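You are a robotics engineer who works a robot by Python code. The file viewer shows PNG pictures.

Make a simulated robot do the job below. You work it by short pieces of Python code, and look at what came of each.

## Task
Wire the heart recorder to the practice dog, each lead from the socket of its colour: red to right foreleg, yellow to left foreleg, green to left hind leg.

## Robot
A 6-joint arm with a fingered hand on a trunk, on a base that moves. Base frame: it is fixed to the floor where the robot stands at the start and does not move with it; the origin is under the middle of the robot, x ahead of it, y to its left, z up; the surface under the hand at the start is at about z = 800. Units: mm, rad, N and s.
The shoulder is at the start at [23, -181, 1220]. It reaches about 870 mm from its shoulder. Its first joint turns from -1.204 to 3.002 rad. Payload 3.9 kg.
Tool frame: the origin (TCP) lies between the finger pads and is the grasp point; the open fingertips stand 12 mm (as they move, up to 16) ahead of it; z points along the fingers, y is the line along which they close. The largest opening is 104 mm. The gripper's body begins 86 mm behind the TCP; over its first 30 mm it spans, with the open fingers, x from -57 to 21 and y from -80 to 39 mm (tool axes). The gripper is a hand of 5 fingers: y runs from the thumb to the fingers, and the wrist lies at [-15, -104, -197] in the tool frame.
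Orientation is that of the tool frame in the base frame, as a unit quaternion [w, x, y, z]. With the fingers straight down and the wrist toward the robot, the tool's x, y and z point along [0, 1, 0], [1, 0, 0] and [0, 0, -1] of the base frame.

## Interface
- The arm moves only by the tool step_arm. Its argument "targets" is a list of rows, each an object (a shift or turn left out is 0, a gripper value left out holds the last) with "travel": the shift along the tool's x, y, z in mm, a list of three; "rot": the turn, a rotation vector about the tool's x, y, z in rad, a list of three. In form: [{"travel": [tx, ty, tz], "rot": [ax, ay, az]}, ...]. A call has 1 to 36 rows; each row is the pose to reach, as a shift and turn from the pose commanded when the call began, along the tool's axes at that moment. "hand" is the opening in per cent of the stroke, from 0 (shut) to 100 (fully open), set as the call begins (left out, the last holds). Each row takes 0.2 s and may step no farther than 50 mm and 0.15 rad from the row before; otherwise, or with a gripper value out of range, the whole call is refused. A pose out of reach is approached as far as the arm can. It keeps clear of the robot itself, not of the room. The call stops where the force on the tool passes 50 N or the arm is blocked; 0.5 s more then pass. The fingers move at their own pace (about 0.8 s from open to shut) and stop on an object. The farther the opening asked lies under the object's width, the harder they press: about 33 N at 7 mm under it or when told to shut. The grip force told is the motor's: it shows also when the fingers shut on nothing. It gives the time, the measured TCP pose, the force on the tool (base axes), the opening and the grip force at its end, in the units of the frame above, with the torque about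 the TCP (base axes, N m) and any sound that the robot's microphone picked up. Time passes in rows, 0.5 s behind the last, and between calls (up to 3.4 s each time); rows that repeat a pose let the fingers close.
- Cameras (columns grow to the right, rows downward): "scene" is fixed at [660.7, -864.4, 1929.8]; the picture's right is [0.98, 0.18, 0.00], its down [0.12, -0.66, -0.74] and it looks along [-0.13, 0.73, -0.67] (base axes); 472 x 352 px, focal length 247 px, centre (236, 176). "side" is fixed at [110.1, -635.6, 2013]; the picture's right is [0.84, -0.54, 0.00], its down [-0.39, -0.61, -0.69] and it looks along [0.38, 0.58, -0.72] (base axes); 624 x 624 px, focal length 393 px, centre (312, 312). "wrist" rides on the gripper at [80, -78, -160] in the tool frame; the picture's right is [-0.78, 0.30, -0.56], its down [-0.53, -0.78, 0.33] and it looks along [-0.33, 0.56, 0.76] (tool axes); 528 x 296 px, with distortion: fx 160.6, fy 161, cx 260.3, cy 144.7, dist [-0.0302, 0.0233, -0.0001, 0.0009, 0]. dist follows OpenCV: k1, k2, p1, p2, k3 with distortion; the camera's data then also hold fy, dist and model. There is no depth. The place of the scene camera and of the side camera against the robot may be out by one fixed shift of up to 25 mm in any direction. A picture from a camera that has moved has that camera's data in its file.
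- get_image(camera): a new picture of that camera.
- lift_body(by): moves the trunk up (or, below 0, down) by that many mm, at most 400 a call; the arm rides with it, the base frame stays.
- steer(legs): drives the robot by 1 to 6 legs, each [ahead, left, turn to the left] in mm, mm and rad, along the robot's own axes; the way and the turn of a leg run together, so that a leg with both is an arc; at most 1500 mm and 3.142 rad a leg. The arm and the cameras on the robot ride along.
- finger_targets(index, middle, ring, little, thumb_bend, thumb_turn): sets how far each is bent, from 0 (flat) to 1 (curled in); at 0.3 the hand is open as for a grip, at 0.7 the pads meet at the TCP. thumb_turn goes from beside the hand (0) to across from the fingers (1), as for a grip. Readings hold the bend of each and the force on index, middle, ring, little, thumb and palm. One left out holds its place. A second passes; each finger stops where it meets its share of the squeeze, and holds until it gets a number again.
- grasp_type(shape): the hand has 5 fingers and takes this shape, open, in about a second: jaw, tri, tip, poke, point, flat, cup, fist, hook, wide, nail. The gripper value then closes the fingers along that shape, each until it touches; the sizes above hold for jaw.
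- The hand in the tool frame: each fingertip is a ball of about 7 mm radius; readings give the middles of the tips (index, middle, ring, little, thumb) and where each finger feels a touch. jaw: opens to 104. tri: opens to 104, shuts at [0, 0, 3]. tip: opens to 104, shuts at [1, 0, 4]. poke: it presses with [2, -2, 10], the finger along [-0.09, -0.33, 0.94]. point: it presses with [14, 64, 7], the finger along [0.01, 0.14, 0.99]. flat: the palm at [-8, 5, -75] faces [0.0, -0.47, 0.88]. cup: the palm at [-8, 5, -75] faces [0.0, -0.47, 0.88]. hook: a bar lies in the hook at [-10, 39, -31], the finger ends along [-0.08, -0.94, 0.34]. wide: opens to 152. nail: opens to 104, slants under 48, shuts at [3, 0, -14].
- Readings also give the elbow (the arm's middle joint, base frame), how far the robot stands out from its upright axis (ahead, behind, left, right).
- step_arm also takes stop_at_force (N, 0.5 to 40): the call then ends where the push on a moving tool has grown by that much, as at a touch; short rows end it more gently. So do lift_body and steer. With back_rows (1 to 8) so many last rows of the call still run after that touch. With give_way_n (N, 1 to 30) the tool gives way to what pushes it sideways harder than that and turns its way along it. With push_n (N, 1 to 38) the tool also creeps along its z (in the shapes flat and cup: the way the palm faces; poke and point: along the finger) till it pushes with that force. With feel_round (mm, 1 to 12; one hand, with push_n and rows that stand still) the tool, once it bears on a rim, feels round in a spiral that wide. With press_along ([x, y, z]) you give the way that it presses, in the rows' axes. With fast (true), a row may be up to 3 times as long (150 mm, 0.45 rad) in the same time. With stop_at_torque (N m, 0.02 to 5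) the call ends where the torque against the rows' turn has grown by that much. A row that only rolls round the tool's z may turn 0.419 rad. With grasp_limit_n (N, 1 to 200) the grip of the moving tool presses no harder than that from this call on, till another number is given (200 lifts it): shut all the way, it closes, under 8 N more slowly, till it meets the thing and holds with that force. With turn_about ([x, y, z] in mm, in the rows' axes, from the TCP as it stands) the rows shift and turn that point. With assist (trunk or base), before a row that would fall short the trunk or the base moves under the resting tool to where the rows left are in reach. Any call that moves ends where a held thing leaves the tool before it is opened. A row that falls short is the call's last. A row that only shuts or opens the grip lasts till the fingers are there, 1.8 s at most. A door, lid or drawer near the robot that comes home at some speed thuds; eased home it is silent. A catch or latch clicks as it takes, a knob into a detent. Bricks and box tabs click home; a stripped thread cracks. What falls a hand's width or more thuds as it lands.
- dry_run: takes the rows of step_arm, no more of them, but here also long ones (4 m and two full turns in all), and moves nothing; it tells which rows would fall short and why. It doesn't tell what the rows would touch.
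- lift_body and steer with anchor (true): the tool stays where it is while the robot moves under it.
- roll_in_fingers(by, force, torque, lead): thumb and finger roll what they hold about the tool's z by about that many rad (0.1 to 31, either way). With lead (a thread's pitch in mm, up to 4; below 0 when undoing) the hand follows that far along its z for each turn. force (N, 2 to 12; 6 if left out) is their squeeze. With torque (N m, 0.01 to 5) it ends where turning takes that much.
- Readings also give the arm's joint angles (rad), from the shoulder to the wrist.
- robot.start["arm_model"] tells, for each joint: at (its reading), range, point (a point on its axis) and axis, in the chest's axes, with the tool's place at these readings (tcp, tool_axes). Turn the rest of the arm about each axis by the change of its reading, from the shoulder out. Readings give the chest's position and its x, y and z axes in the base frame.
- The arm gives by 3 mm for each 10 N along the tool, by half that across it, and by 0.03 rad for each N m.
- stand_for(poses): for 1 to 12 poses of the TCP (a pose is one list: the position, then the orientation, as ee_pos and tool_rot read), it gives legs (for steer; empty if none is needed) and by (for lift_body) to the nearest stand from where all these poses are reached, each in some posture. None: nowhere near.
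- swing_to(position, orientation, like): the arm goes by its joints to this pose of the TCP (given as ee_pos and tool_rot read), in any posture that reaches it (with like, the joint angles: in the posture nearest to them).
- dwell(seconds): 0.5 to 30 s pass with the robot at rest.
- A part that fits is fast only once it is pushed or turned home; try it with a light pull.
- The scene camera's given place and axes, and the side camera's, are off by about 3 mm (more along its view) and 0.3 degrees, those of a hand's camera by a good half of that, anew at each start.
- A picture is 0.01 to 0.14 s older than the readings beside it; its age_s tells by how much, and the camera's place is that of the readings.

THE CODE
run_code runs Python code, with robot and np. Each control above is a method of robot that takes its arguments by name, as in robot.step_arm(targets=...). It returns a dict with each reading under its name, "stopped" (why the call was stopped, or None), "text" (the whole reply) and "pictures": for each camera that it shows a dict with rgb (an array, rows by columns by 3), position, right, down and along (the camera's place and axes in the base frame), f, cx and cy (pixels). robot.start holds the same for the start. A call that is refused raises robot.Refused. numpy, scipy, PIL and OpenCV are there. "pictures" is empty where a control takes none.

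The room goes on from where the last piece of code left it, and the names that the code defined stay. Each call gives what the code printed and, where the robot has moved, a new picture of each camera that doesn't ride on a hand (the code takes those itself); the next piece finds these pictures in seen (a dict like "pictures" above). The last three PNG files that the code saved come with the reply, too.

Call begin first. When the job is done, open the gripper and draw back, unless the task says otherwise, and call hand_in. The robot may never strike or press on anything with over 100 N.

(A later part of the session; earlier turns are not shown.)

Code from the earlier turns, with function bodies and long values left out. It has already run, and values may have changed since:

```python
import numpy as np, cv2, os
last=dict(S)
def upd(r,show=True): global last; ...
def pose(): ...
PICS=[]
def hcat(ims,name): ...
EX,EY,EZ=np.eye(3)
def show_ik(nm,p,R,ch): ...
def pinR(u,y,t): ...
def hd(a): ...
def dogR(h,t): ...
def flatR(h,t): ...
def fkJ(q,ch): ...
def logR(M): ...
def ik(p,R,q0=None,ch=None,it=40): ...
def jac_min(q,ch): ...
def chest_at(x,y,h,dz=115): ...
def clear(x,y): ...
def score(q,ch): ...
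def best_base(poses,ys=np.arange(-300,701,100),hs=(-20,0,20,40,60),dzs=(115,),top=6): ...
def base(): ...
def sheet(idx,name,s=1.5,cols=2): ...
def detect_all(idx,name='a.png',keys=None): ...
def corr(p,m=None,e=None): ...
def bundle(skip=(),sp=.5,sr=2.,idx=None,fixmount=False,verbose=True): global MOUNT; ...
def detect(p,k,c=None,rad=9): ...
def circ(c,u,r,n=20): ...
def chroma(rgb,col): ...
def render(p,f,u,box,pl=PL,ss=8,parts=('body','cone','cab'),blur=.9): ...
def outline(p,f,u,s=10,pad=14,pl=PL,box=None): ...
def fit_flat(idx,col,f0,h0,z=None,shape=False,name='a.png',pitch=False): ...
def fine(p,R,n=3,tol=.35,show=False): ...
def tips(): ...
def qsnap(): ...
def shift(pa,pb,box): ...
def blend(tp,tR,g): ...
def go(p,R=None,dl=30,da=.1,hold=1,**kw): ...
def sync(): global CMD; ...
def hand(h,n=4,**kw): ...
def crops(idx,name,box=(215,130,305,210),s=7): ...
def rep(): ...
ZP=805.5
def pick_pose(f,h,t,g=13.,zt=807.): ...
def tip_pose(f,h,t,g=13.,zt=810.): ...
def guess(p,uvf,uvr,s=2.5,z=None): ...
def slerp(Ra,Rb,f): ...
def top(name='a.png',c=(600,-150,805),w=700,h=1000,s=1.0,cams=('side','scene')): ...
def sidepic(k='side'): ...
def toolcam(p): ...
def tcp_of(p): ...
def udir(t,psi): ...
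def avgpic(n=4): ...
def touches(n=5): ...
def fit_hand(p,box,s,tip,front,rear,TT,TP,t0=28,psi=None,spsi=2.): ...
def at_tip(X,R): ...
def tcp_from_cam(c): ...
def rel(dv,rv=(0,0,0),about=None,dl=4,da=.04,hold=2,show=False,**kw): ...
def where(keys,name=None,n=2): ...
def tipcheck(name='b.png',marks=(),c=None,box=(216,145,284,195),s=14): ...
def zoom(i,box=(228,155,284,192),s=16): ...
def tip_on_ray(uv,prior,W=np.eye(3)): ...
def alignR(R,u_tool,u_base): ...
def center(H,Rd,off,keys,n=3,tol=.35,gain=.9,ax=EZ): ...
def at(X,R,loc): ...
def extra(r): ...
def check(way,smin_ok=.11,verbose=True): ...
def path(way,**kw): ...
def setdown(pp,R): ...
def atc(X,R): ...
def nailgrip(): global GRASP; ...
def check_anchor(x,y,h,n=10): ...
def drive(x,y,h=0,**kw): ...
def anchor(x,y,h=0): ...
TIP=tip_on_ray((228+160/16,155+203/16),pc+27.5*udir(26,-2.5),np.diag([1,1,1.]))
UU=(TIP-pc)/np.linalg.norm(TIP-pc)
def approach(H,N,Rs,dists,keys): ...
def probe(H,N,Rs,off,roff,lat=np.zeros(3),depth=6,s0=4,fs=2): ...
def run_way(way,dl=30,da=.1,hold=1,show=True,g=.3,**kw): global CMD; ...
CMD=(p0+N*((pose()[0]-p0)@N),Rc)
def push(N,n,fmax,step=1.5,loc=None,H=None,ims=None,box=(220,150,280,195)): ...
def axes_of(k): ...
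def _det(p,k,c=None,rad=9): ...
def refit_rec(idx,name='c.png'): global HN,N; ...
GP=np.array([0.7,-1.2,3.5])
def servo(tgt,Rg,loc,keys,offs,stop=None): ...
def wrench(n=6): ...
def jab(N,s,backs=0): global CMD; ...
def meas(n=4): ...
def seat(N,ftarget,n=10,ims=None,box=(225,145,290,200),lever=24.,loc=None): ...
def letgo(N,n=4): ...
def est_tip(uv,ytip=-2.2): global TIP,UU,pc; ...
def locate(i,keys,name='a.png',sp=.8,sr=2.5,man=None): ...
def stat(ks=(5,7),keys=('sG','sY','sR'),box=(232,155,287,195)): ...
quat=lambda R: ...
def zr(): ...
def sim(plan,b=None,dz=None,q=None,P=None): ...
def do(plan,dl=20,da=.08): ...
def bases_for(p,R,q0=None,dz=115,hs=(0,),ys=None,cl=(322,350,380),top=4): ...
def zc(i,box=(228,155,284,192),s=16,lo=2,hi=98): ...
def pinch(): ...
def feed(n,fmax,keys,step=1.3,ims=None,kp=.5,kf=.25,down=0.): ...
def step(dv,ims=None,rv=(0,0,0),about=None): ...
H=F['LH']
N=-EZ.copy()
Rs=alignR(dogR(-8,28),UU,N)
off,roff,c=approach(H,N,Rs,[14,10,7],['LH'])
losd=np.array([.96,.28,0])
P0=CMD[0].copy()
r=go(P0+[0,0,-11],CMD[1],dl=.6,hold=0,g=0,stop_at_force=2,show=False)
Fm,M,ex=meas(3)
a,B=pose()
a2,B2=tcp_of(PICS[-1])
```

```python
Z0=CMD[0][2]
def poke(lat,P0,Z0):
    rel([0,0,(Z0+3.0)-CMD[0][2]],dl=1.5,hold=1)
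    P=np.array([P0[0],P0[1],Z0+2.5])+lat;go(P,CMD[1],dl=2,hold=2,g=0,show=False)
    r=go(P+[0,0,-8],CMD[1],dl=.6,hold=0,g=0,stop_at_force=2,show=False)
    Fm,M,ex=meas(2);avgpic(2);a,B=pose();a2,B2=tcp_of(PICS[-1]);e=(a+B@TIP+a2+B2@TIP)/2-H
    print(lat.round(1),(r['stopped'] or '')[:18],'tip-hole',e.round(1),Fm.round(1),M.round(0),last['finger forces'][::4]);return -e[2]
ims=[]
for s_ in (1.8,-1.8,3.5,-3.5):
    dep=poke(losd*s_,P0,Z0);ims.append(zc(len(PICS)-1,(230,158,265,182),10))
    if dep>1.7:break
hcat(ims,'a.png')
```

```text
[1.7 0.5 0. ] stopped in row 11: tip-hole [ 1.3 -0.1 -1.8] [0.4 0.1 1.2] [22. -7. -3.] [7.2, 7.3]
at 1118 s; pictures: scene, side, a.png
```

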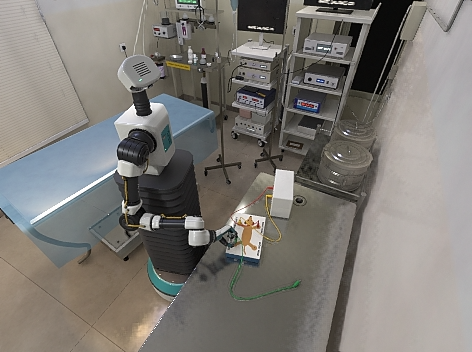

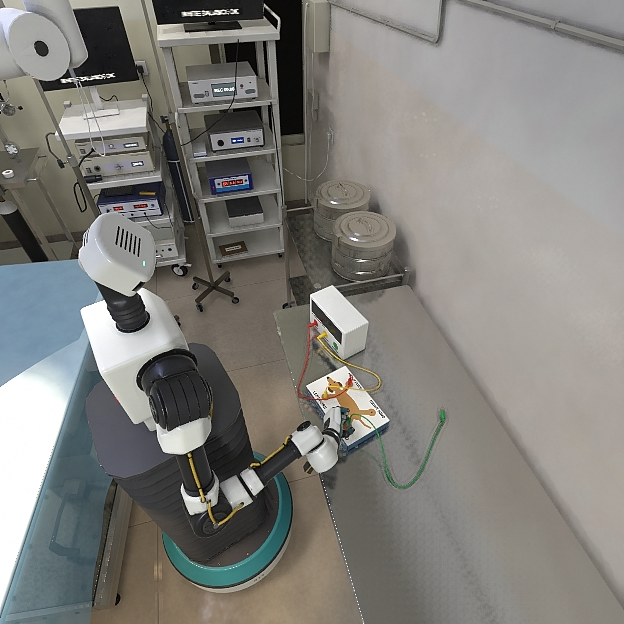

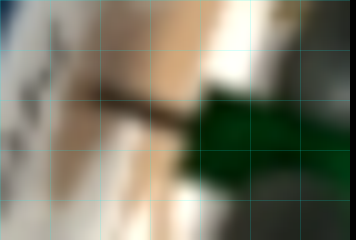

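```python
ims=[]
Fm=step(np.array([.2,0,-.8]),ims,rv=(0.015,-.05,0),about=TIP)
for k in range(8):
    fa=-Fm@N;fl=Fm+N*fa
    Fm=step(np.clip(fl*.35,-.8,.8)+N*(1.2 if np.linalg.norm(fl)<1.6 else .3),ims)
    if -Fm@N>5.2:break
hcat(ims[-4:],'b.png');c=stat((6,9),keys=('sY',),box=(230,155,285,195))
```

```text
step [ 0.2  0.  -0.8] F [0.2 0.1 0.5] M [-13.  21. -12.] pinch-hole [ 1.1 -0.8 24.3] pc [  3.   -1.5 -11.9] [6.9, 7.0] [] []
step [ 0.1  0.  -1.2] F [-0.4  0.   1. ] M [  2. -11.  24.] pinch-hole [ 1.3 -0.5 24. ] pc [  2.1  -1.7 -12. ] [7.2, 7.7] [] []
step [-0.2  0.  -1.2] F [ 0.1 -1.4  2.8] M [ -6. -13.  -3.] pinch-hole [ 1.5 -1.  22.4] pc [  3.1  -2.1 -11.5] [15.4, 16.6] [] []
step [ 0.  -0.5 -1.2] F [ 0.3 -1.   4.7] M [-8.  4. -4.] pinch-hole [ 1.8 -1.2 21.5] pc [  3.4  -1.9 -11.1] [16.1, 16.3] [] []
step [ 0.1 -0.3 -1.2] F [-0.2 -0.9  6.4] M [ 17. -14.   1.] pinch-hole [ 2.4 -1.  22.8] pc [  3.1  -1.9 -11.4] [16.3, 16.8] [] []
pose corr [-0.   0.4  0.2 -2.7 -0.3  0.2] res {'sY': [-0.0, 0.3]}
pinch-hole [ 3.91 -2.46 22.47] tip-hole [ 2.51 -1.19 -4.2 ] F [-0.26 -1.08  6.29] M [ 12. -13.  -8.] []
at 1140 s; pictures: scene, side, b.png, a.png
```

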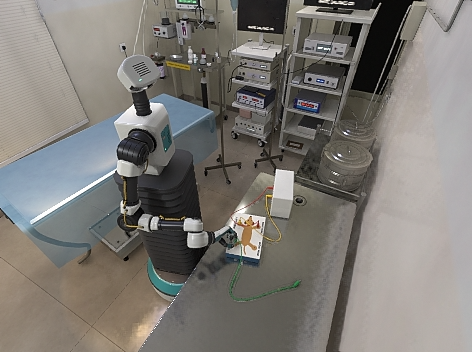

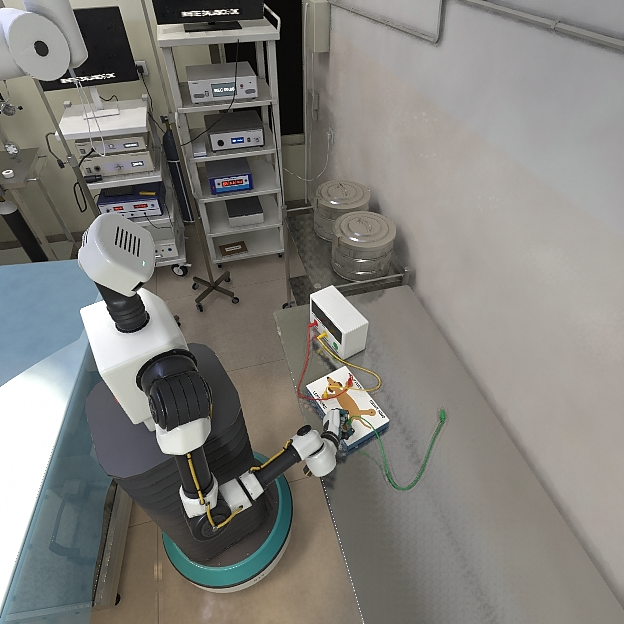

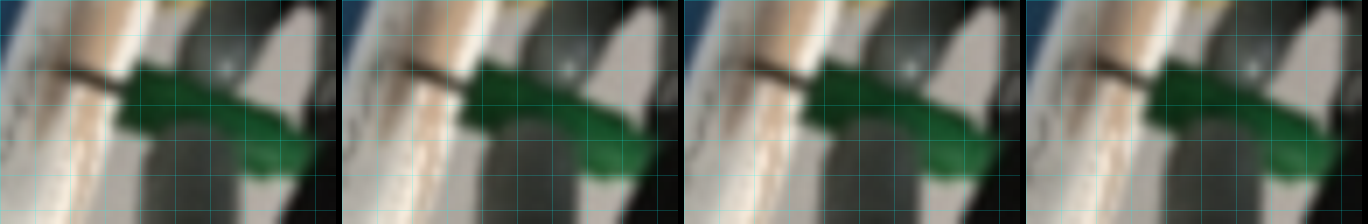

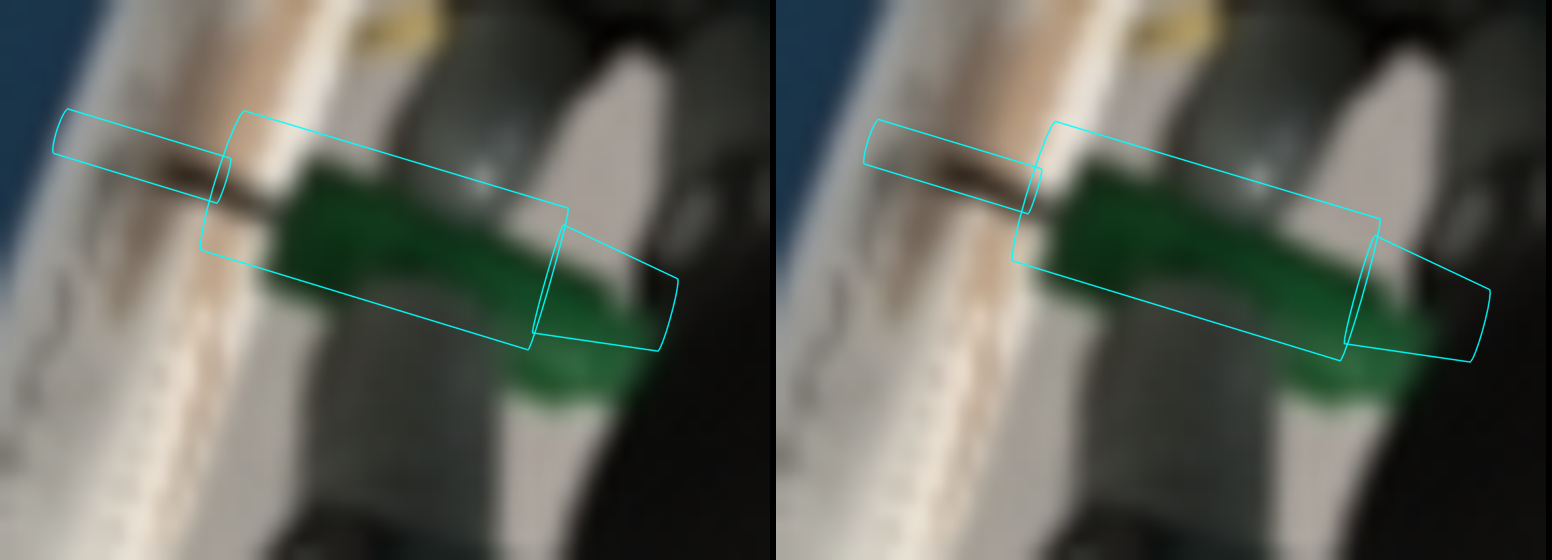

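```python
ims=[]
for k in range(5):
    Fm=step(np.array([-.8,.55,0]),ims)
    if Fm[2]<3 or np.linalg.norm(Fm[:2])>3:break
hcat(ims[-4:],'b.png');c=stat((7,9),keys=('sY',),box=(230,155,285,195))
```

```text
step [-0.8  0.6  0. ] F [-0.2 -1.   6.1] M [ 10. -32. -13.] pinch-hole [ 2.5 -1.  22.4] pc [  3.3  -1.9 -11. ] [16.7, 16.5] [] []
step [-0.8  0.6  0. ] F [ 0.8 -0.5  4.8] M [ 8.  9. -6.] pinch-hole [ 0.7 -0.2 21.2] pc [  3.1  -1.4 -11.2] [16.4, 16.8] [] []
step [-0.8  0.6  0. ] F [ 0.6 -1.4  3.5] M [-10.   1.  13.] pinch-hole [ 0.3  0.  20.2] pc [  3.3  -1.8 -11.5] [15.1, 18.1] [] []
step [-0.8  0.6  0. ] F [ 1.4 -2.4  2.4] M [  1.  -1. -25.] pinch-hole [ 0.2 -1.3 18.6] pc [  3.4  -2.1 -11. ] [15.2, 18.0] [] []
pose corr [ 0.2  0.5  0.2 -3.4  0.7  0.7] res {'sY': [0.1, 0.4]}
pinch-hole [ 0.79 -1.54 18.79] tip-hole [-0.47 -0.38 -7.54] F [ 1.81 -2.02  2.41] M [13. -1. 14.] []
at 1157 s; pictures: scene, side, b.png, a.png
```

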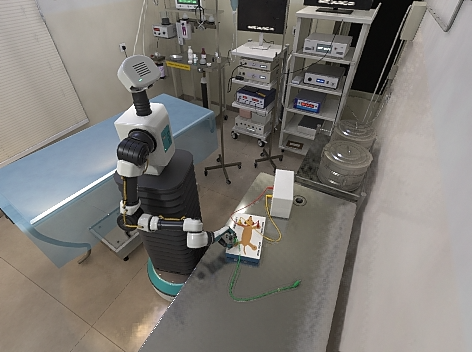

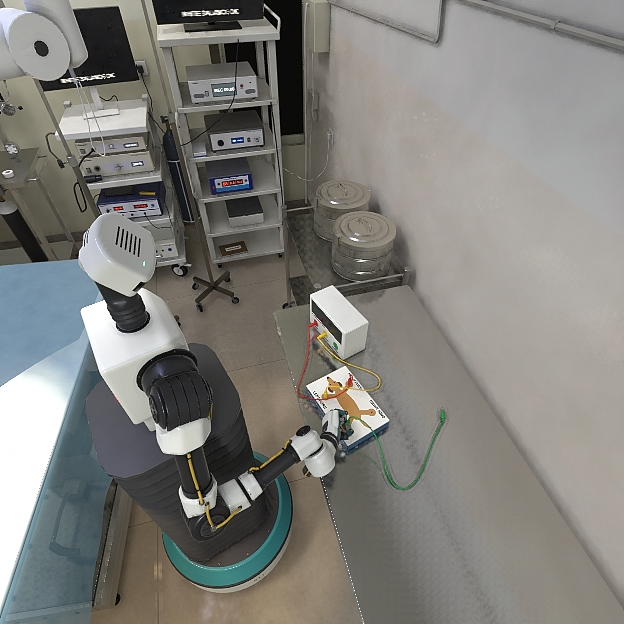

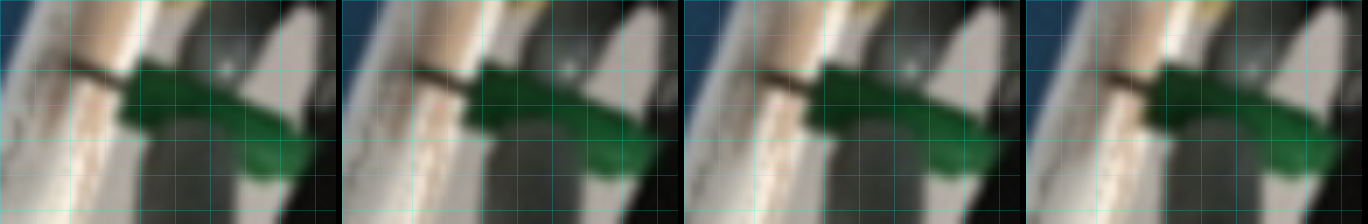

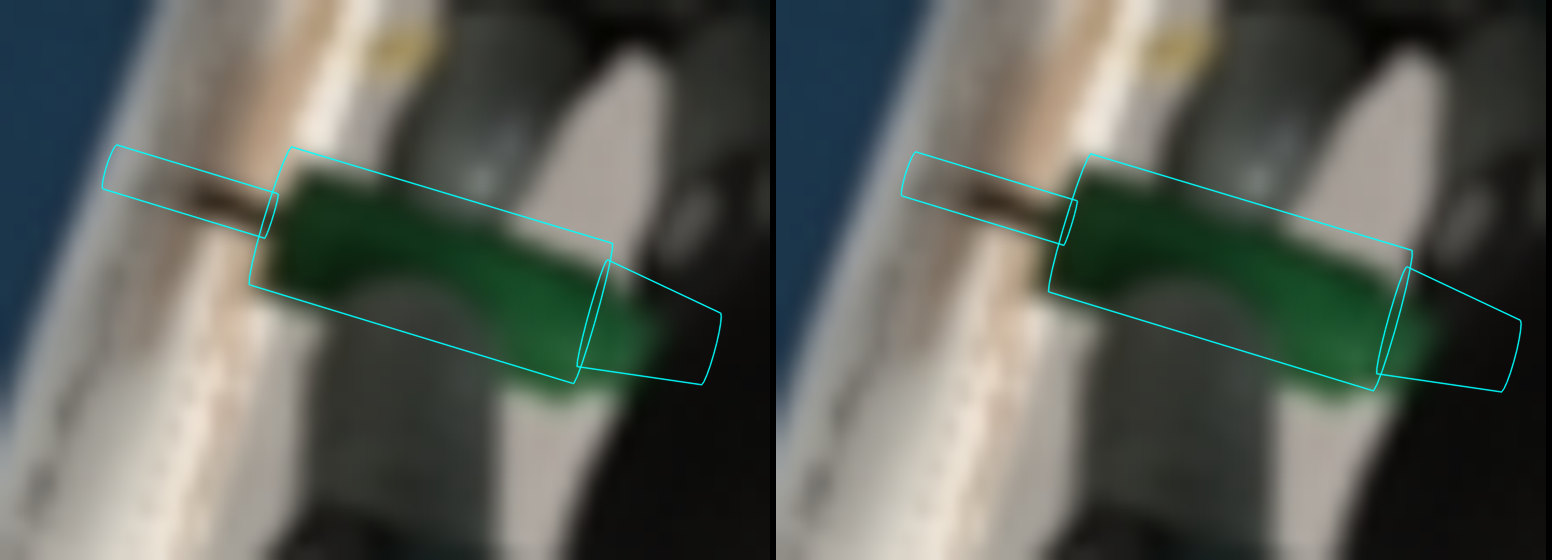

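```python
ims=[]
for k in range(6):
    fa=-Fm@N;fl=Fm+N*fa-np.array([.8,-.8,0])
    Fm=step(np.clip(fl*.25,-.5,.5)+N*1.1,ims)
    if -Fm@N>6.2:break
hcat(ims[-4:],'b.png');c=stat((5,7),keys=('sY',),box=(230,155,285,195))
```

```text
step [ 0.2 -0.4 -1.1] F [ 1.  -2.8  3.4] M [-16.   4.  -4.] pinch-hole [ 0.2 -0.8 18.6] pc [  3.3  -1.9 -11.4] [14.5, 17.8] [] []
step [ 0.1 -0.5 -1.1] F [-0.2 -1.4  5.4] M [  9. -20.   1.] pinch-hole [-0.6 -0.4 17.8] pc [  3.3  -2.  -11.2] [15.0, 17.2] [] []
step [-0.2 -0.1 -1.1] F [ 0.7 -0.8  6.8] M [ -8. -10.  -3.] pinch-hole [-0.7 -0.8 18. ] pc [  3.3  -2.  -11.2] [15.4, 16.6] [] []
pose corr [ 0.3  0.5  0.2 -3.9  1.4  1. ] res {'sY': [0.3, 0.4]}
pinch-hole [-0.05 -1.86 18.12] tip-hole [-0.86 -1.3  -7.34] F [ 0.54 -0.69  6.78] M [ -1. -22.  -1.] []
at 1170 s; pictures: scene, side, b.png, a.png
```

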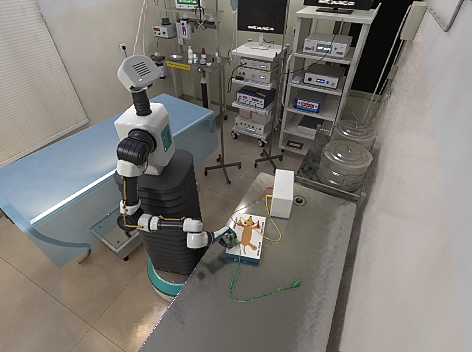

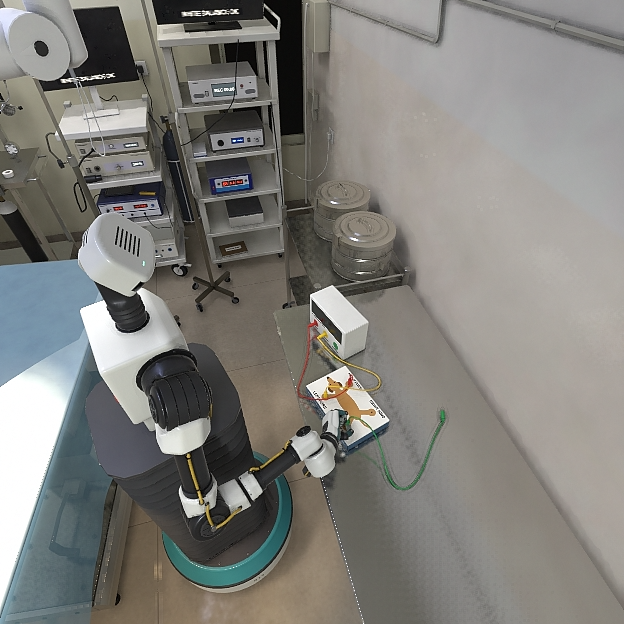

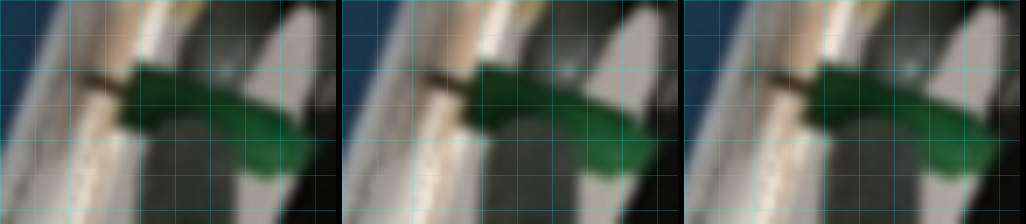

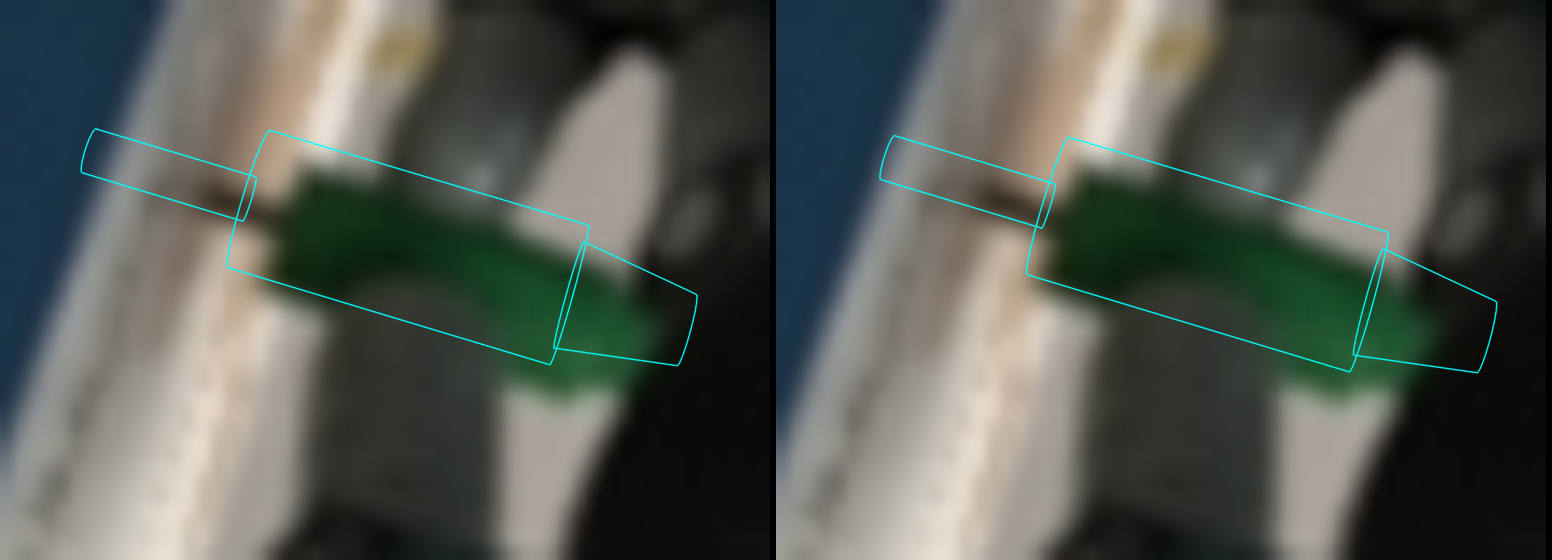

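```python
ims=[]
for dv in ([-.6,.6,0],[-.3,.5,-.3]):
    Fm=step(np.array(dv),ims)
Fm=step(np.array([.4,-.6,max(0,(Fm[2]-2.5)*.6)]),ims)
hand(24,6,grasp_limit_n=6);sync();print(meas(2))
a,B,c=where(['sY'],n=3)
hcat(ims,'b.png');hcat([outline(c,H-N*k,N,14,box=(232,150,287,200)) for k in (5,7)],'a.png')
```

```text
step [-0.6  0.6  0. ] F [ 1.1 -2.3  5.2] M [  3. -10.  -9.] pinch-hole [-1.  -0.2 17.8] pc [  3.5  -1.9 -11.2] [15.0, 17.5] [] []
step [-0.3  0.5 -0.3] F [ 1.6 -2.4  5.1] M [10. 12.  3.] pinch-hole [-1.3 -0.4 17. ] pc [  3.3  -2.  -11.3] [14.7, 18.2] [] []
step [ 0.4 -0.6  1.6] F [ 1.9 -1.6  2.1] M [-28.  -8. -14.] pinch-hole [-0.7 -0.5 17.8] pc [  3.4  -2.2 -11.2] [14.5, 17.3] [] []
stop: None | pos [547.0, -172.0, 857.7] F [0.0, -0.2, -1.0] T [0.02, 0.03, -0.02] open 26.0 grip 0.0 ff [0.0, 0.0, 0.1, 0.0, 0.0, 0.0] []
(array([-0.12 ,  0.105, -0.09 ]), array([  8.046,   3.729, -13.877]), [])
pose corr [ 0.2  0.4  0.1 -2.6  0.8  0.7] res {'sY': [0.2, 0.3]}
at 1185 s; pictures: scene, side, b.png, a.png
```

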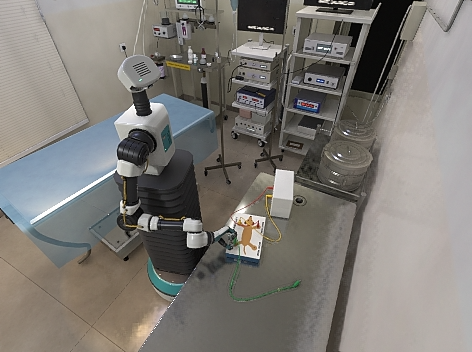

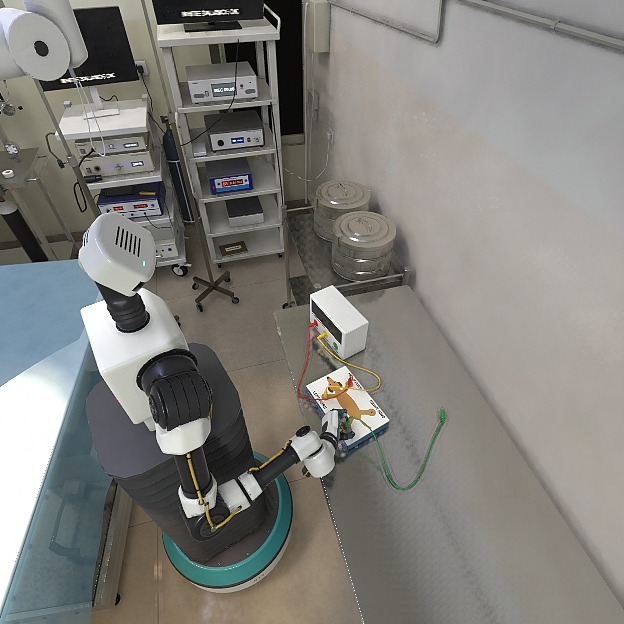

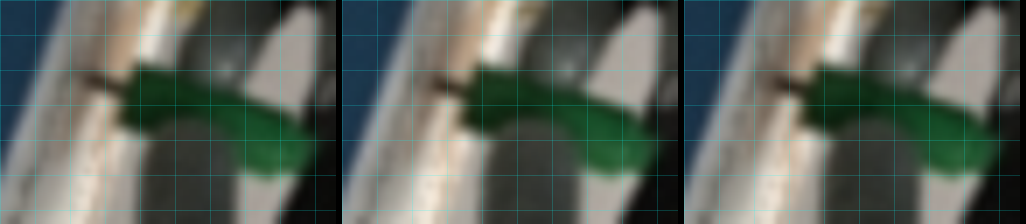

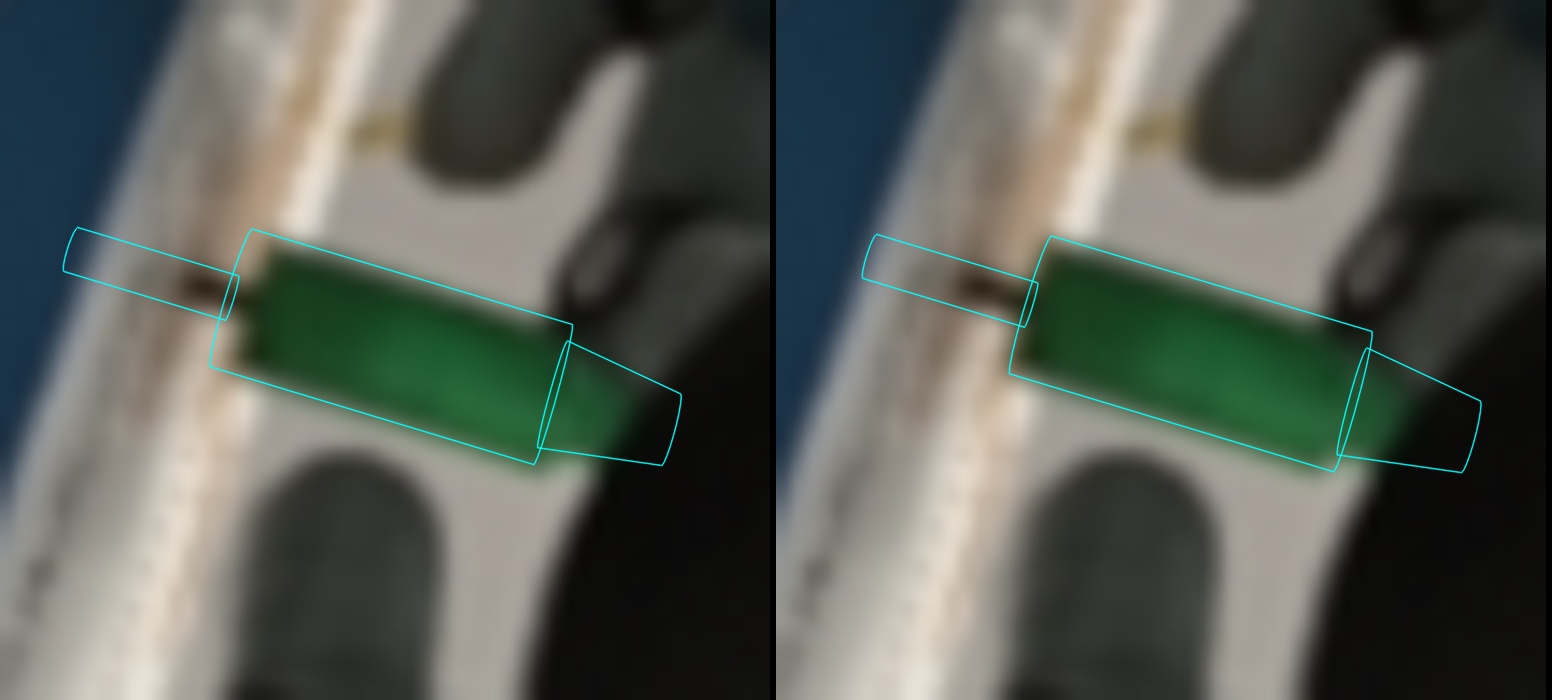

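```python
p,R=CMD
path([(p+np.array([-18,2.5,8]),R),(p+np.array([-42,6,22]),R)],dl=8,show=False)
r=upd(robot.grasp_type(shape='tip'));hand(30,6,grasp_limit_n=6);sync()
Rg=dogR(-8,46);tgt=H+EZ*(6+17)+np.array([0,-.3,0])
path([(at(tgt+hd(-8)*-32+EZ*14,Rg,GP),Rg)],dl=8,da=.06,show=False)
c=servo(tgt,Rg,GP,['LH'],[hd(-8)*-30+EZ*13,hd(-8)*-18+EZ*7,hd(-8)*-7+EZ*2,(0,0,0),(0,0,0)],stop=3)
ims=[outline(c,H-N*6,N,10,box=(225,150,285,205))];print(meas(2))
hand(0,10,grasp_limit_n=5);print(meas(3));rep()
avgpic(2);ims.append(zoom(len(PICS)-1,(225,150,285,205),10));hcat(ims,'a.png')
```

```text
[ 529. -170.  866.] q [-0.33  0.32  1.96  1.11 -0.62 -2.1 ] smin 0.24 err 0.000 q2min 0.32 elbow [  41. -237. 1031.]
[ 505. -166.  880.] q [-0.41  0.34  2.06  1.07 -0.6  -2.04] smin 0.24 err 0.000 q2min 0.33 elbow [  16. -243. 1040.]
stop: None | pos [505.0, -165.3, 879.0] F [-0.9, 0.1, -0.2] T [0.02, 0.02, -0.01] open 98.8 grip 0.2 ff [0.1, 0.0, 0.1, 0.0, 0.0, 0.0] []
stop: None | pos [505.0, -165.3, 878.9] F [-1.0, -0.3, 1.0] T [-0.03, -0.02, 0.02] open 29.5 grip 0.0 ff [0.1, 0.0, 0.0, 0.1, 0.1, 0.0] []
[ 503. -167.  882.] q [-0.3   0.34  2.11  0.85 -0.95 -1.65] smin 0.27 err 0.000 q2min 0.33 elbow [  49. -241. 1030.]
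pose corr [-2.1 -0.7 -0.   1.5 -3.   0.8] res {'LH': [-0.5, -0.3]}
  err [-0.62 -1.21 -3.7 ]
no features
  err [1.83 0.08 1.88]
no features
  err [-0.89  0.67  1.17]
pose corr [-2.3 -0.3 -0.1  0.5 -2.6  0.5] res {'LH': [-0.5, -0.1]}
  err [-0.25 -0.52 -1.41]
pose corr [-2.2 -0.3 -0.1  0.5 -2.6  0.5] res {'LH': [-0.5, -0.1]}
  err [-0.43 -0.44 -1.34]
(array([ 0.02 ,  0.24 , -0.095]), array([-7.88 , 15.501, 14.608]), [])
stop: None | pos [535.2, -170.4, 871.2] F [-1.0, -0.2, -0.5] T [0.01, 0.01, -0.02] open 4.9 grip 5.1 ff [5.9, 0.1, 0.0, 0.1, 6.1, 0.0] []
(array([ 0.277, -0.2  ,  0.227]), array([ 16.799,  22.473, -16.901]), [])
   z 871.2 Fz [0.29, -0.1, 0.36] ff [6.0, 0.1, 0.1, 0.0, 6.1, 0.0] tips [[0.6, 9.3, 3.4], [0.6, -13.6, 3.1]] tipz [868.4 868.5] touch [([0.9, 4.9, 3.4], 868.1), ([0.0, -7.7, 3.2], 868.9)]
at 1203 s; pictures: scene, side, a.png
```

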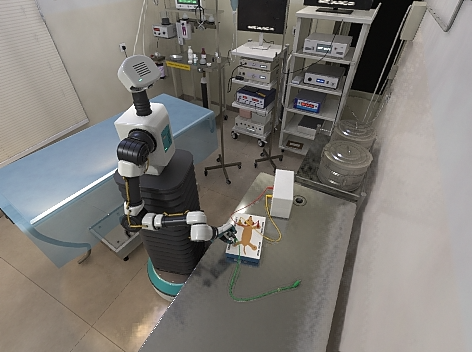

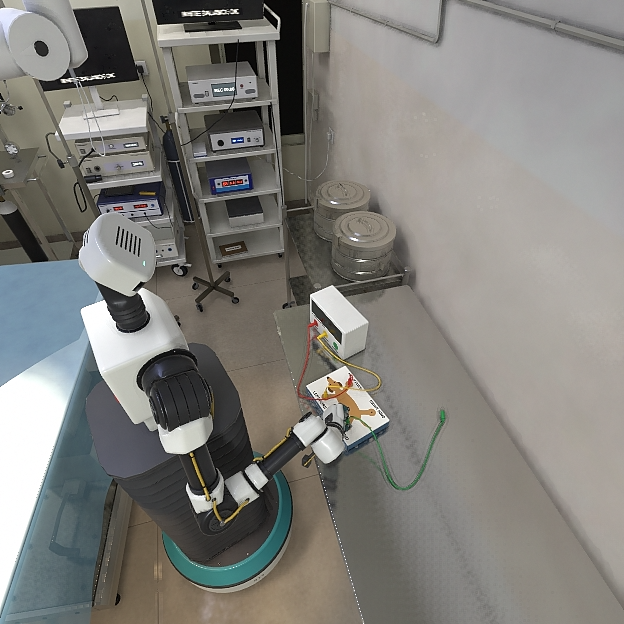

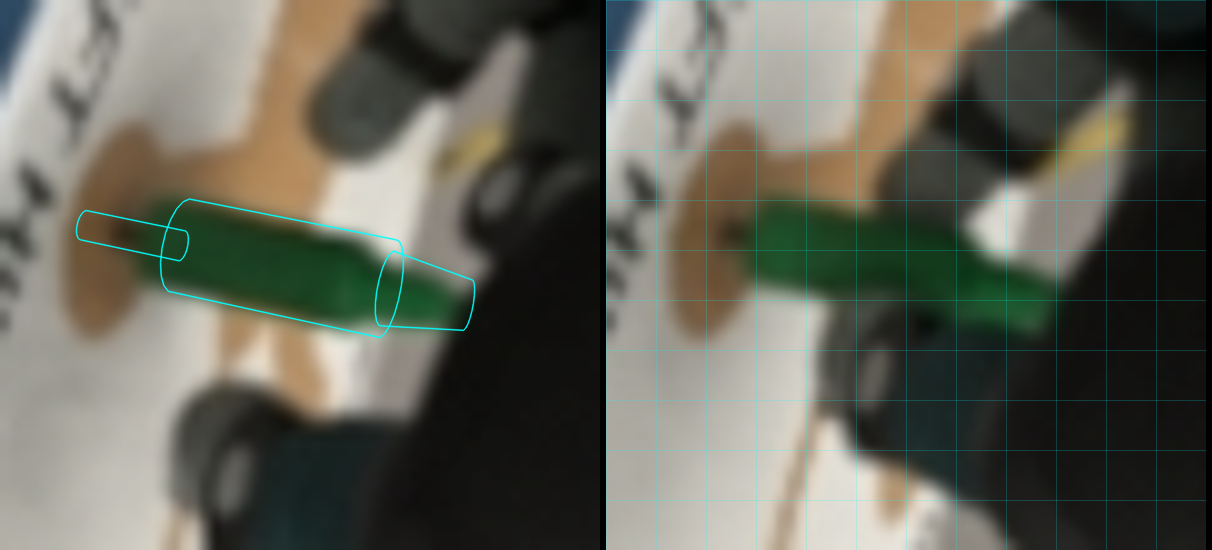

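```python
for g in (10,16): hand(0,5,grasp_limit_n=g)
print(meas(2));rep()
ims=[];ok=seat(N,12,12,ims,box=(230,155,280,195),loc=GP);print(ok);hcat(ims[-4:],'a.png');rep()
```

```text
stop: None | pos [535.3, -170.2, 871.5] F [1.1, 0.4, -0.1] T [0.02, -0.02, 0.03] open 4.5 grip 9.7 ff [11.5, 0.0, 0.1, 0.0, 11.0, 0.0] []
stop: None | pos [535.2, -170.2, 871.5] F [-0.2, 0.2, 1.5] T [0.06, -0.02, -0.01] open 3.3 grip 16.1 ff [17.7, 0.0, 0.0, 0.0, 17.0, 0.0] []
(array([-0.03,  0.95,  0.94]), array([ 21.327,  -4.668, -41.25 ]), [])
   z 871.5 Fz [-0.15, 1.1, 1.24] ff [17.8, 0.0, 0.0, 0.0, 17.0, 0.1] tips [[1.6, 9.4, 4.5], [-0.1, -12.0, 3.8]] tipz [867.2 868.8] touch [([2.2, 5.5, 4.3], 866.9), ([-0.1, -7.3, 2.9], 869.4)]
push 0.5 side [0.3 0.5 0. ] M [15. -5.  9.] step [-0.  -0.1 -1.5] pos [-0.1  0.8 26. ] [[1.6, 9.4, 4.5], [-0.1, -12.0, 3.8]] [17.6, 16.8] []
push 2.9 side [0.5 0.7 0. ] M [ 22. -21.  17.] step [-0.2 -0.1 -1.5] pos [-0.8  0.8 25.8] [[1.6, 9.4, 4.5], [-0.1, -12.0, 3.8]] [17.1, 16.4] []
push 4.9 side [0.4 0.6 0. ] M [ 8.  9. -9.] step [ 0.2  0.  -1.5] pos [ 0.4  1.1 24.6] [[1.6, 9.4, 4.5], [-0.1, -12.4, 2.7]] [17.7, 17.4] []
push 7.4 side [0.4 0.1 0. ] M [11. -5. -4.] step [ 0.  -0.1 -1.5] pos [-0.7  0.2 24.3] [[1.4, 8.8, 4.2], [-0.1, -12.4, 2.7]] [17.1, 16.8] []
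push 8.7 side [-0.1  0.1  0. ] M [ 8. -1. -0.] step [-0.  -0.1 -1.5] pos [ 0.1  1.3 22.9] [[1.4, 8.8, 4.2], [-0.1, -12.4, 2.7]] [17.0, 17.2] []
push 9.7 side [-0.3 -0.3  0. ] M [ 27. -21.   8.] step [-0.3 -0.4 -1.1] pos [-0.  -0.2 21.1] [[1.4, 8.8, 4.2], [-0.1, -12.4, 2.7]] [17.3, 16.7] ['heard: snap']
True
   z 866.4 Fz [0.26, 0.55, 7.95] ff [17.3, 0.0, 0.0, 0.0, 16.7, 0.0] tips [[1.4, 8.8, 4.2], [-0.1, -12.4, 2.7]] tipz [862.4 864.5] touch [([1.0, 4.9, 4.3], 862.6), ([-0.2, -7.5, 3.0], 864.4)]
at 1221 s; pictures: scene, side, a.png
```

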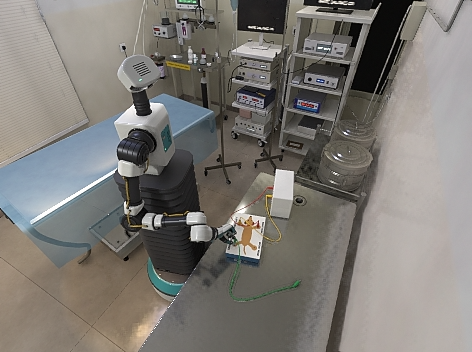

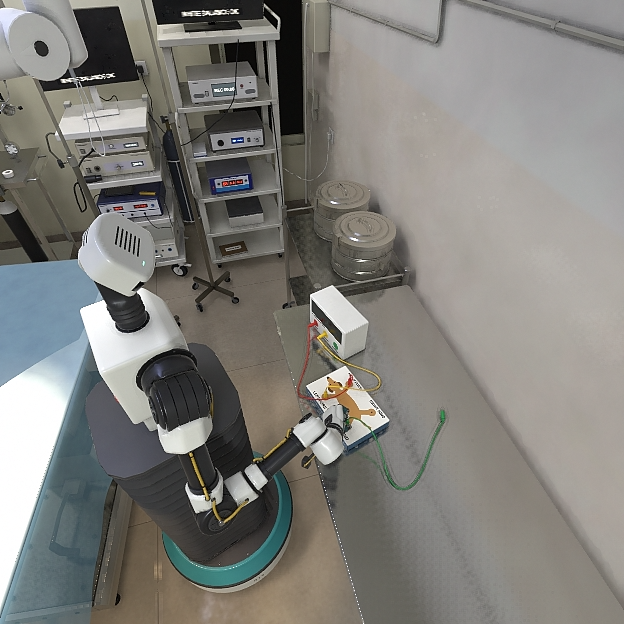

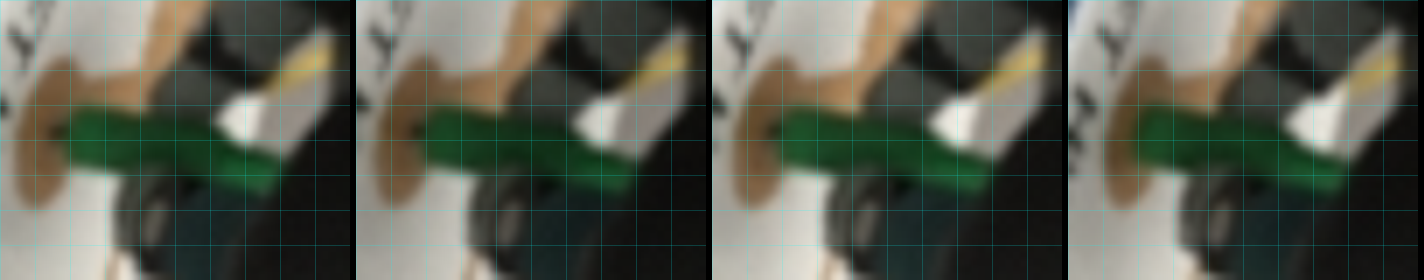

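```python
seat(N,13,4,None,loc=GP);print(meas(2))
letgo(N)
p,R=CMD
path([(p+hd(-8)*-18+EZ*4,R),(p+hd(-8)*-45+EZ*4,R)],dl=8,show=False,hold=2)
a,B,c=where(['sY'],n=3)
hcat([outline(c,H-N*k,N,10,pad=16) for k in (0,3)],'a.png')
top('b.png',(700,-150,805),600,800,1.2)
```

```text
push 7.8 side [0.1 0.5 0. ] M [24.  3.  2.] step [ 0.  -0.2 -1.5] pos [-0.4 -0.3 19.5] [[1.4, 8.8, 4.2], [1.1, -12.1, 3.6]] [17.4, 16.5] []
push 7.8 side [-0.4  0.7  0. ] M [-14. -27.  -8.] step [-0.4  0.3 -1.5] pos [-0.8 -0.  19. ] [[1.4, 8.8, 4.2], [0.0, -11.4, 2.9]] [17.3, 17.0] []
push 9.7 side [-0.   0.4  0. ] M [  7.   5. -31.] step [ 0.  -0.  -1.5] pos [-1.2 -0.3 19.8] [[1.4, 8.8, 4.2], [0.0, -11.4, 2.9]] [17.7, 17.2] []
push 11.7 side [-1.7  0.7  0. ] M [ 17. -34. -20.] step [-0.7 -0.1 -0.6] pos [-1.4 -0.2 19.7] [[1.4, 8.8, 4.2], [0.0, -11.4, 2.9]] [17.0, 17.2] []
(array([-0.3  , -0.665, 11.81 ]), array([ 17.968,  34.852, -27.482]), [])
stop: None | pos [534.1, -171.5, 862.3] F [0.2, -0.9, 0.5] T [0.01, 0.0, 0.0] open 34.1 grip 0.1 ff [0.1, 0.0, 0.0, 0.0, 0.0, 0.1] []
[ 516. -169.  866.] q [-0.25  0.32  2.02  0.87 -0.95 -1.7 ] smin 0.32 err 0.000 q2min 0.31 elbow [  62. -235. 1025.]
[ 490. -165.  866.] q [-0.34  0.33  2.09  0.87 -0.91 -1.69] smin 0.31 err 0.000 q2min 0.32 elbow [  35. -238. 1032.]
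pose corr [ 0.2  0.6  0.1 -4.4  1.   0.9] res {'sY': [0.2, 0.5]}
at 1240 s; pictures: scene, side, a.png, b.png
```

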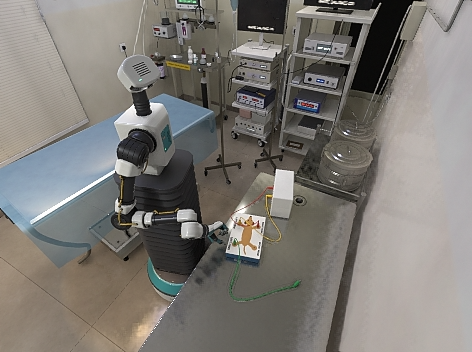

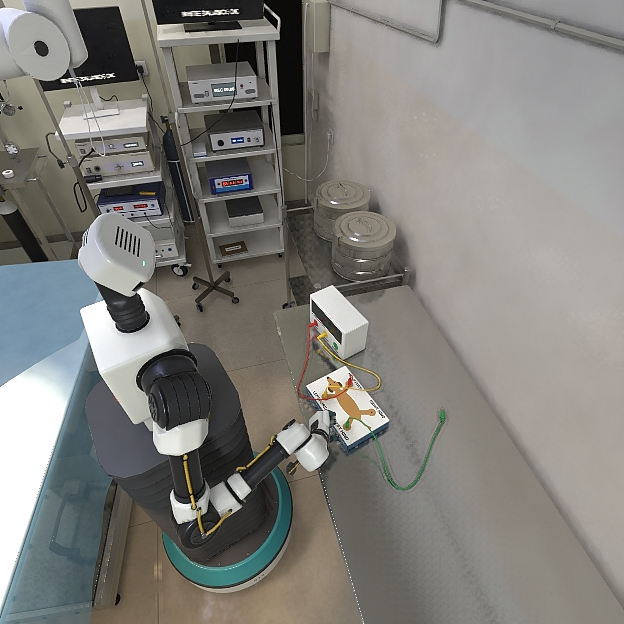

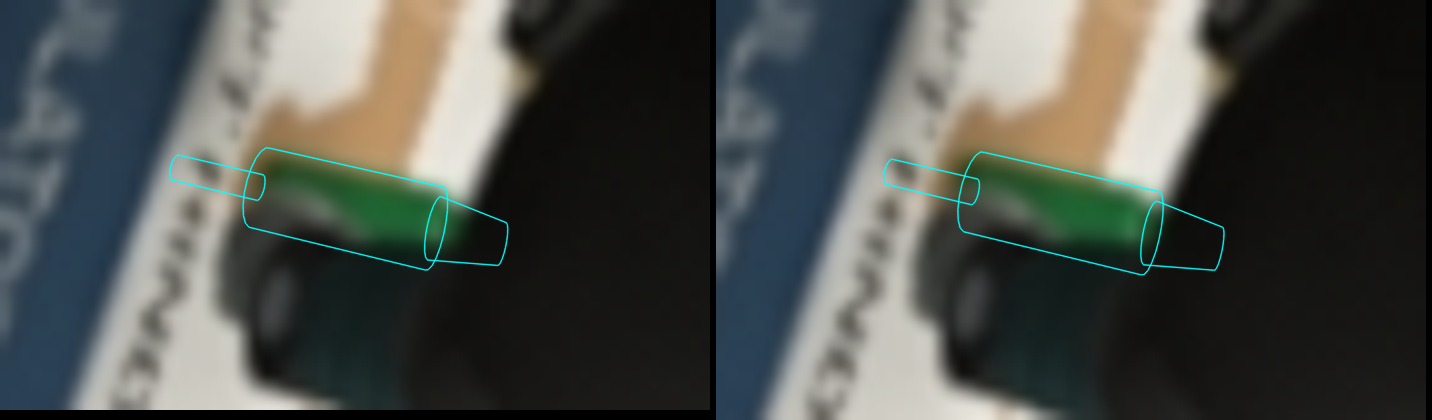

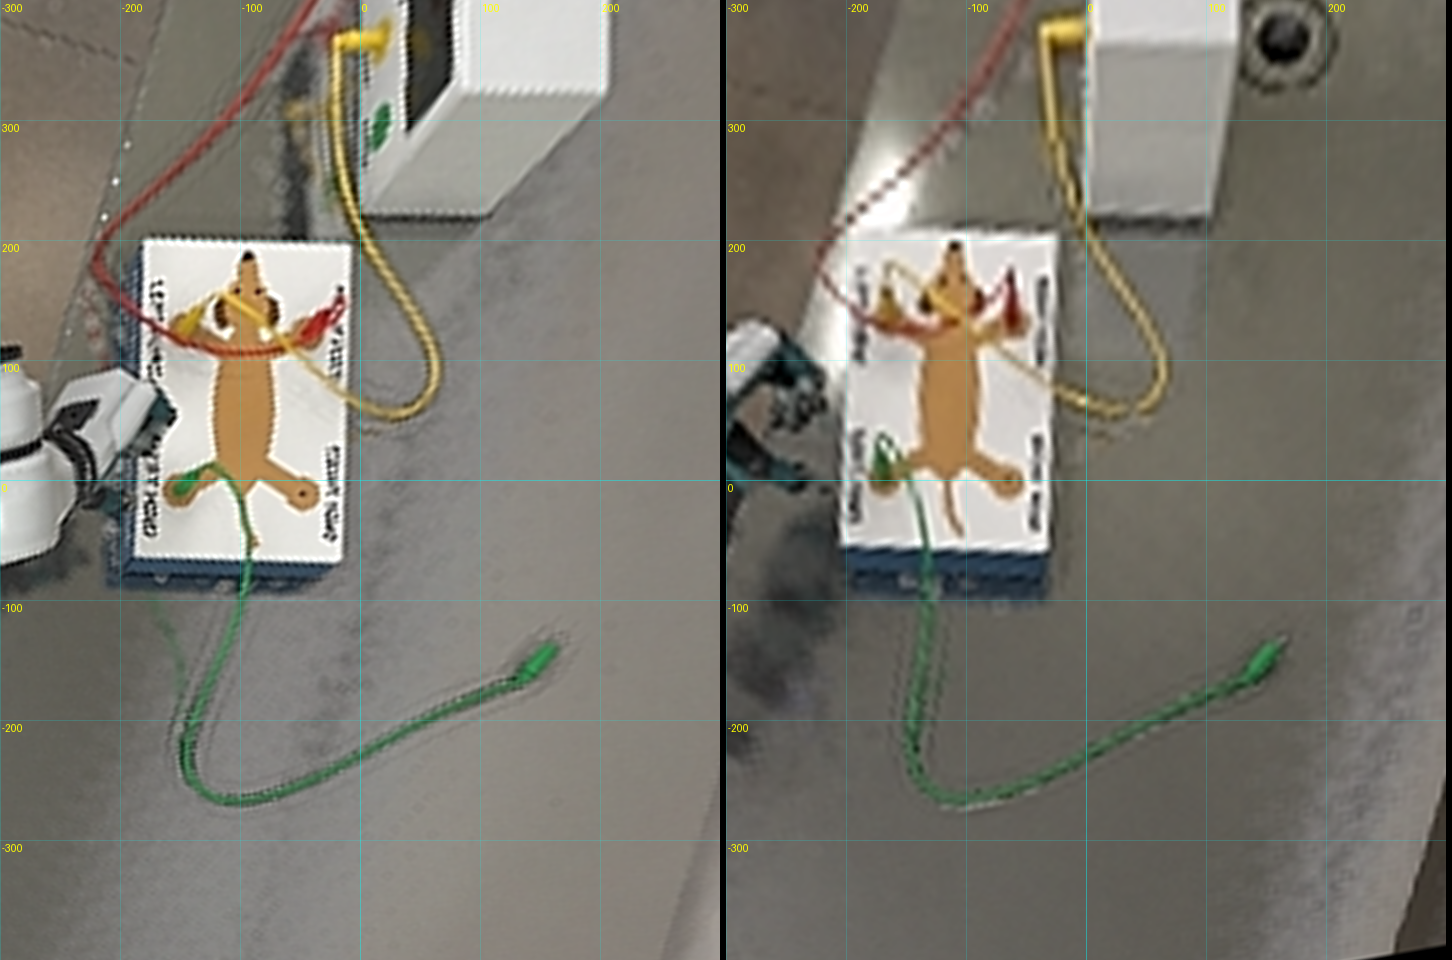

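```python
f0=np.array([860,-290,ZP]);h0=48
pp,Rp=pick_pose(f0,h0,28,g=13.5)
o=best_base([(pp,Rp),(pp+[0,0,100],Rp)],ys=np.arange(-250,101,50),hs=(0,20,35),dzs=(0,40))
p,R=CMD;Rq0=flatR(28,28)
pl=[('go',p+np.array([-5,0,80]),R),('go',(520,-200,1010),slerp(R,Rq0,.2)),('go',(590,-280,1040),slerp(R,Rq0,.5)),('go',(660,-330,1050),slerp(R,Rq0,.75)),('go',(700,-340,1050),Rq0),('ride',85,-130,20),('lift',-115),('go',pp-hd(h0)*50+[0,0,60],Rp),('go',pp,Rp)]
sim(pl);
```

```text
0.95 (82, np.int64(-150), 35, 0) [[0.37, 0.55, 1.17, 0.01, -0.92, 1.49], [0.38, 0.67, 1.43, 0.13, -1.19, 1.47]]
0.94 (146, np.int64(50), 20, 0) [[0.34, 0.64, 1.17, 0.32, -0.8, 1.14], [0.33, 0.79, 1.43, 0.42, -1.04, 1.21]]
0.93 (98, np.int64(-100), 35, 0) [[0.22, 0.67, 1.27, 0.13, -0.89, 1.53], [0.19, 0.85, 1.53, 0.28, -1.13, 1.58]]
0.89 (130, np.int64(0), 20, 0) [[0.43, 0.53, 1.15, 0.19, -0.84, 1.16], [0.44, 0.63, 1.41, 0.27, -1.11, 1.18]]
0.79 (98, np.int64(-100), 35, 40) [[0.26, 0.6, 1.1, 0.06, -0.76, 1.51], [0.2, 0.76, 1.42, 0.21, -1.04, 1.54]]
0.78 (114, np.int64(-50), 35, 40) [[0.12, 0.71, 1.16, 0.17, -0.72, 1.55], [-0.0, 0.95, 1.48, 0.34, -0.93, 1.67]]
go [ 485. -165.  947.] base [102.  50.] 0 q [-0.35  0.44  2.32  0.81 -1.01 -1.44] smin 0.24 err 0.000 q2 0.32 clear [366. 390.] elbow [  36. -276. 1047.]
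go [ 520. -200. 1010.] base [102.  50.] 0 q [-0.3   0.58  2.35  0.63 -0.85 -0.7 ] smin 0.21 err 0.000 q2 0.46 clear [366. 390.] elbow [  56. -315. 1065.]
go [ 590. -280. 1040.] base [102.  50.] 0 q [-0.08  0.58  2.14  0.32 -0.88  0.19] smin 0.22 err 0.000 q2 0.58 clear [366. 390.] elbow [ 117. -316. 1060.]
go [ 660. -330. 1050.] base [102.  50.] 0 q [ 0.25  0.43  1.84  0.11 -1.12  0.68] smin 0.28 err 0.000 q2 0.43 clear [366. 390.] elbow [ 213. -272. 1054.]
go [ 700. -340. 1050.] base [102.  50.] 0 q [ 0.5   0.29  1.57 -0.07 -1.38  1.19] smin 0.40 err 0.000 q2 0.29 clear [366. 390.] elbow [ 290. -231. 1075.]
ride [ 781. -289. 1050.] base [  85. -130.] 20 q [ 0.5   0.29  1.57 -0.07 -1.38  1.19] smin 0.45 err 0.000 q2 0.29 clear [328. 448.] elbow [ 358. -328. 1075.]
lift [ 781. -289.  935.] base [  85. -130.] 20 q [ 0.52  0.31  1.63 -0.06 -1.4   1.19] smin 0.44 err 0.000 q2 0.29 clear [328. 448.] elbow [ 362. -332.  954.]
go [ 821. -334.  853.] base [  85. -130.] 20 q [ 0.52  0.37  1.3  -0.   -1.07  1.2 ] smin 0.42 err 0.000 q2 0.32 clear [328. 448.] elbow [ 367. -350.  961.]
go [ 854. -297.  793.] base [  85. -130.] 20 q [ 0.68  0.25  0.88 -0.15 -0.81  1.24] smin 0.29 err 0.000 q2 0.25 clear [328. 448.] elbow [ 397. -300.  980.]
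at 1240 s; pictures: none, as the robot has not moved
```

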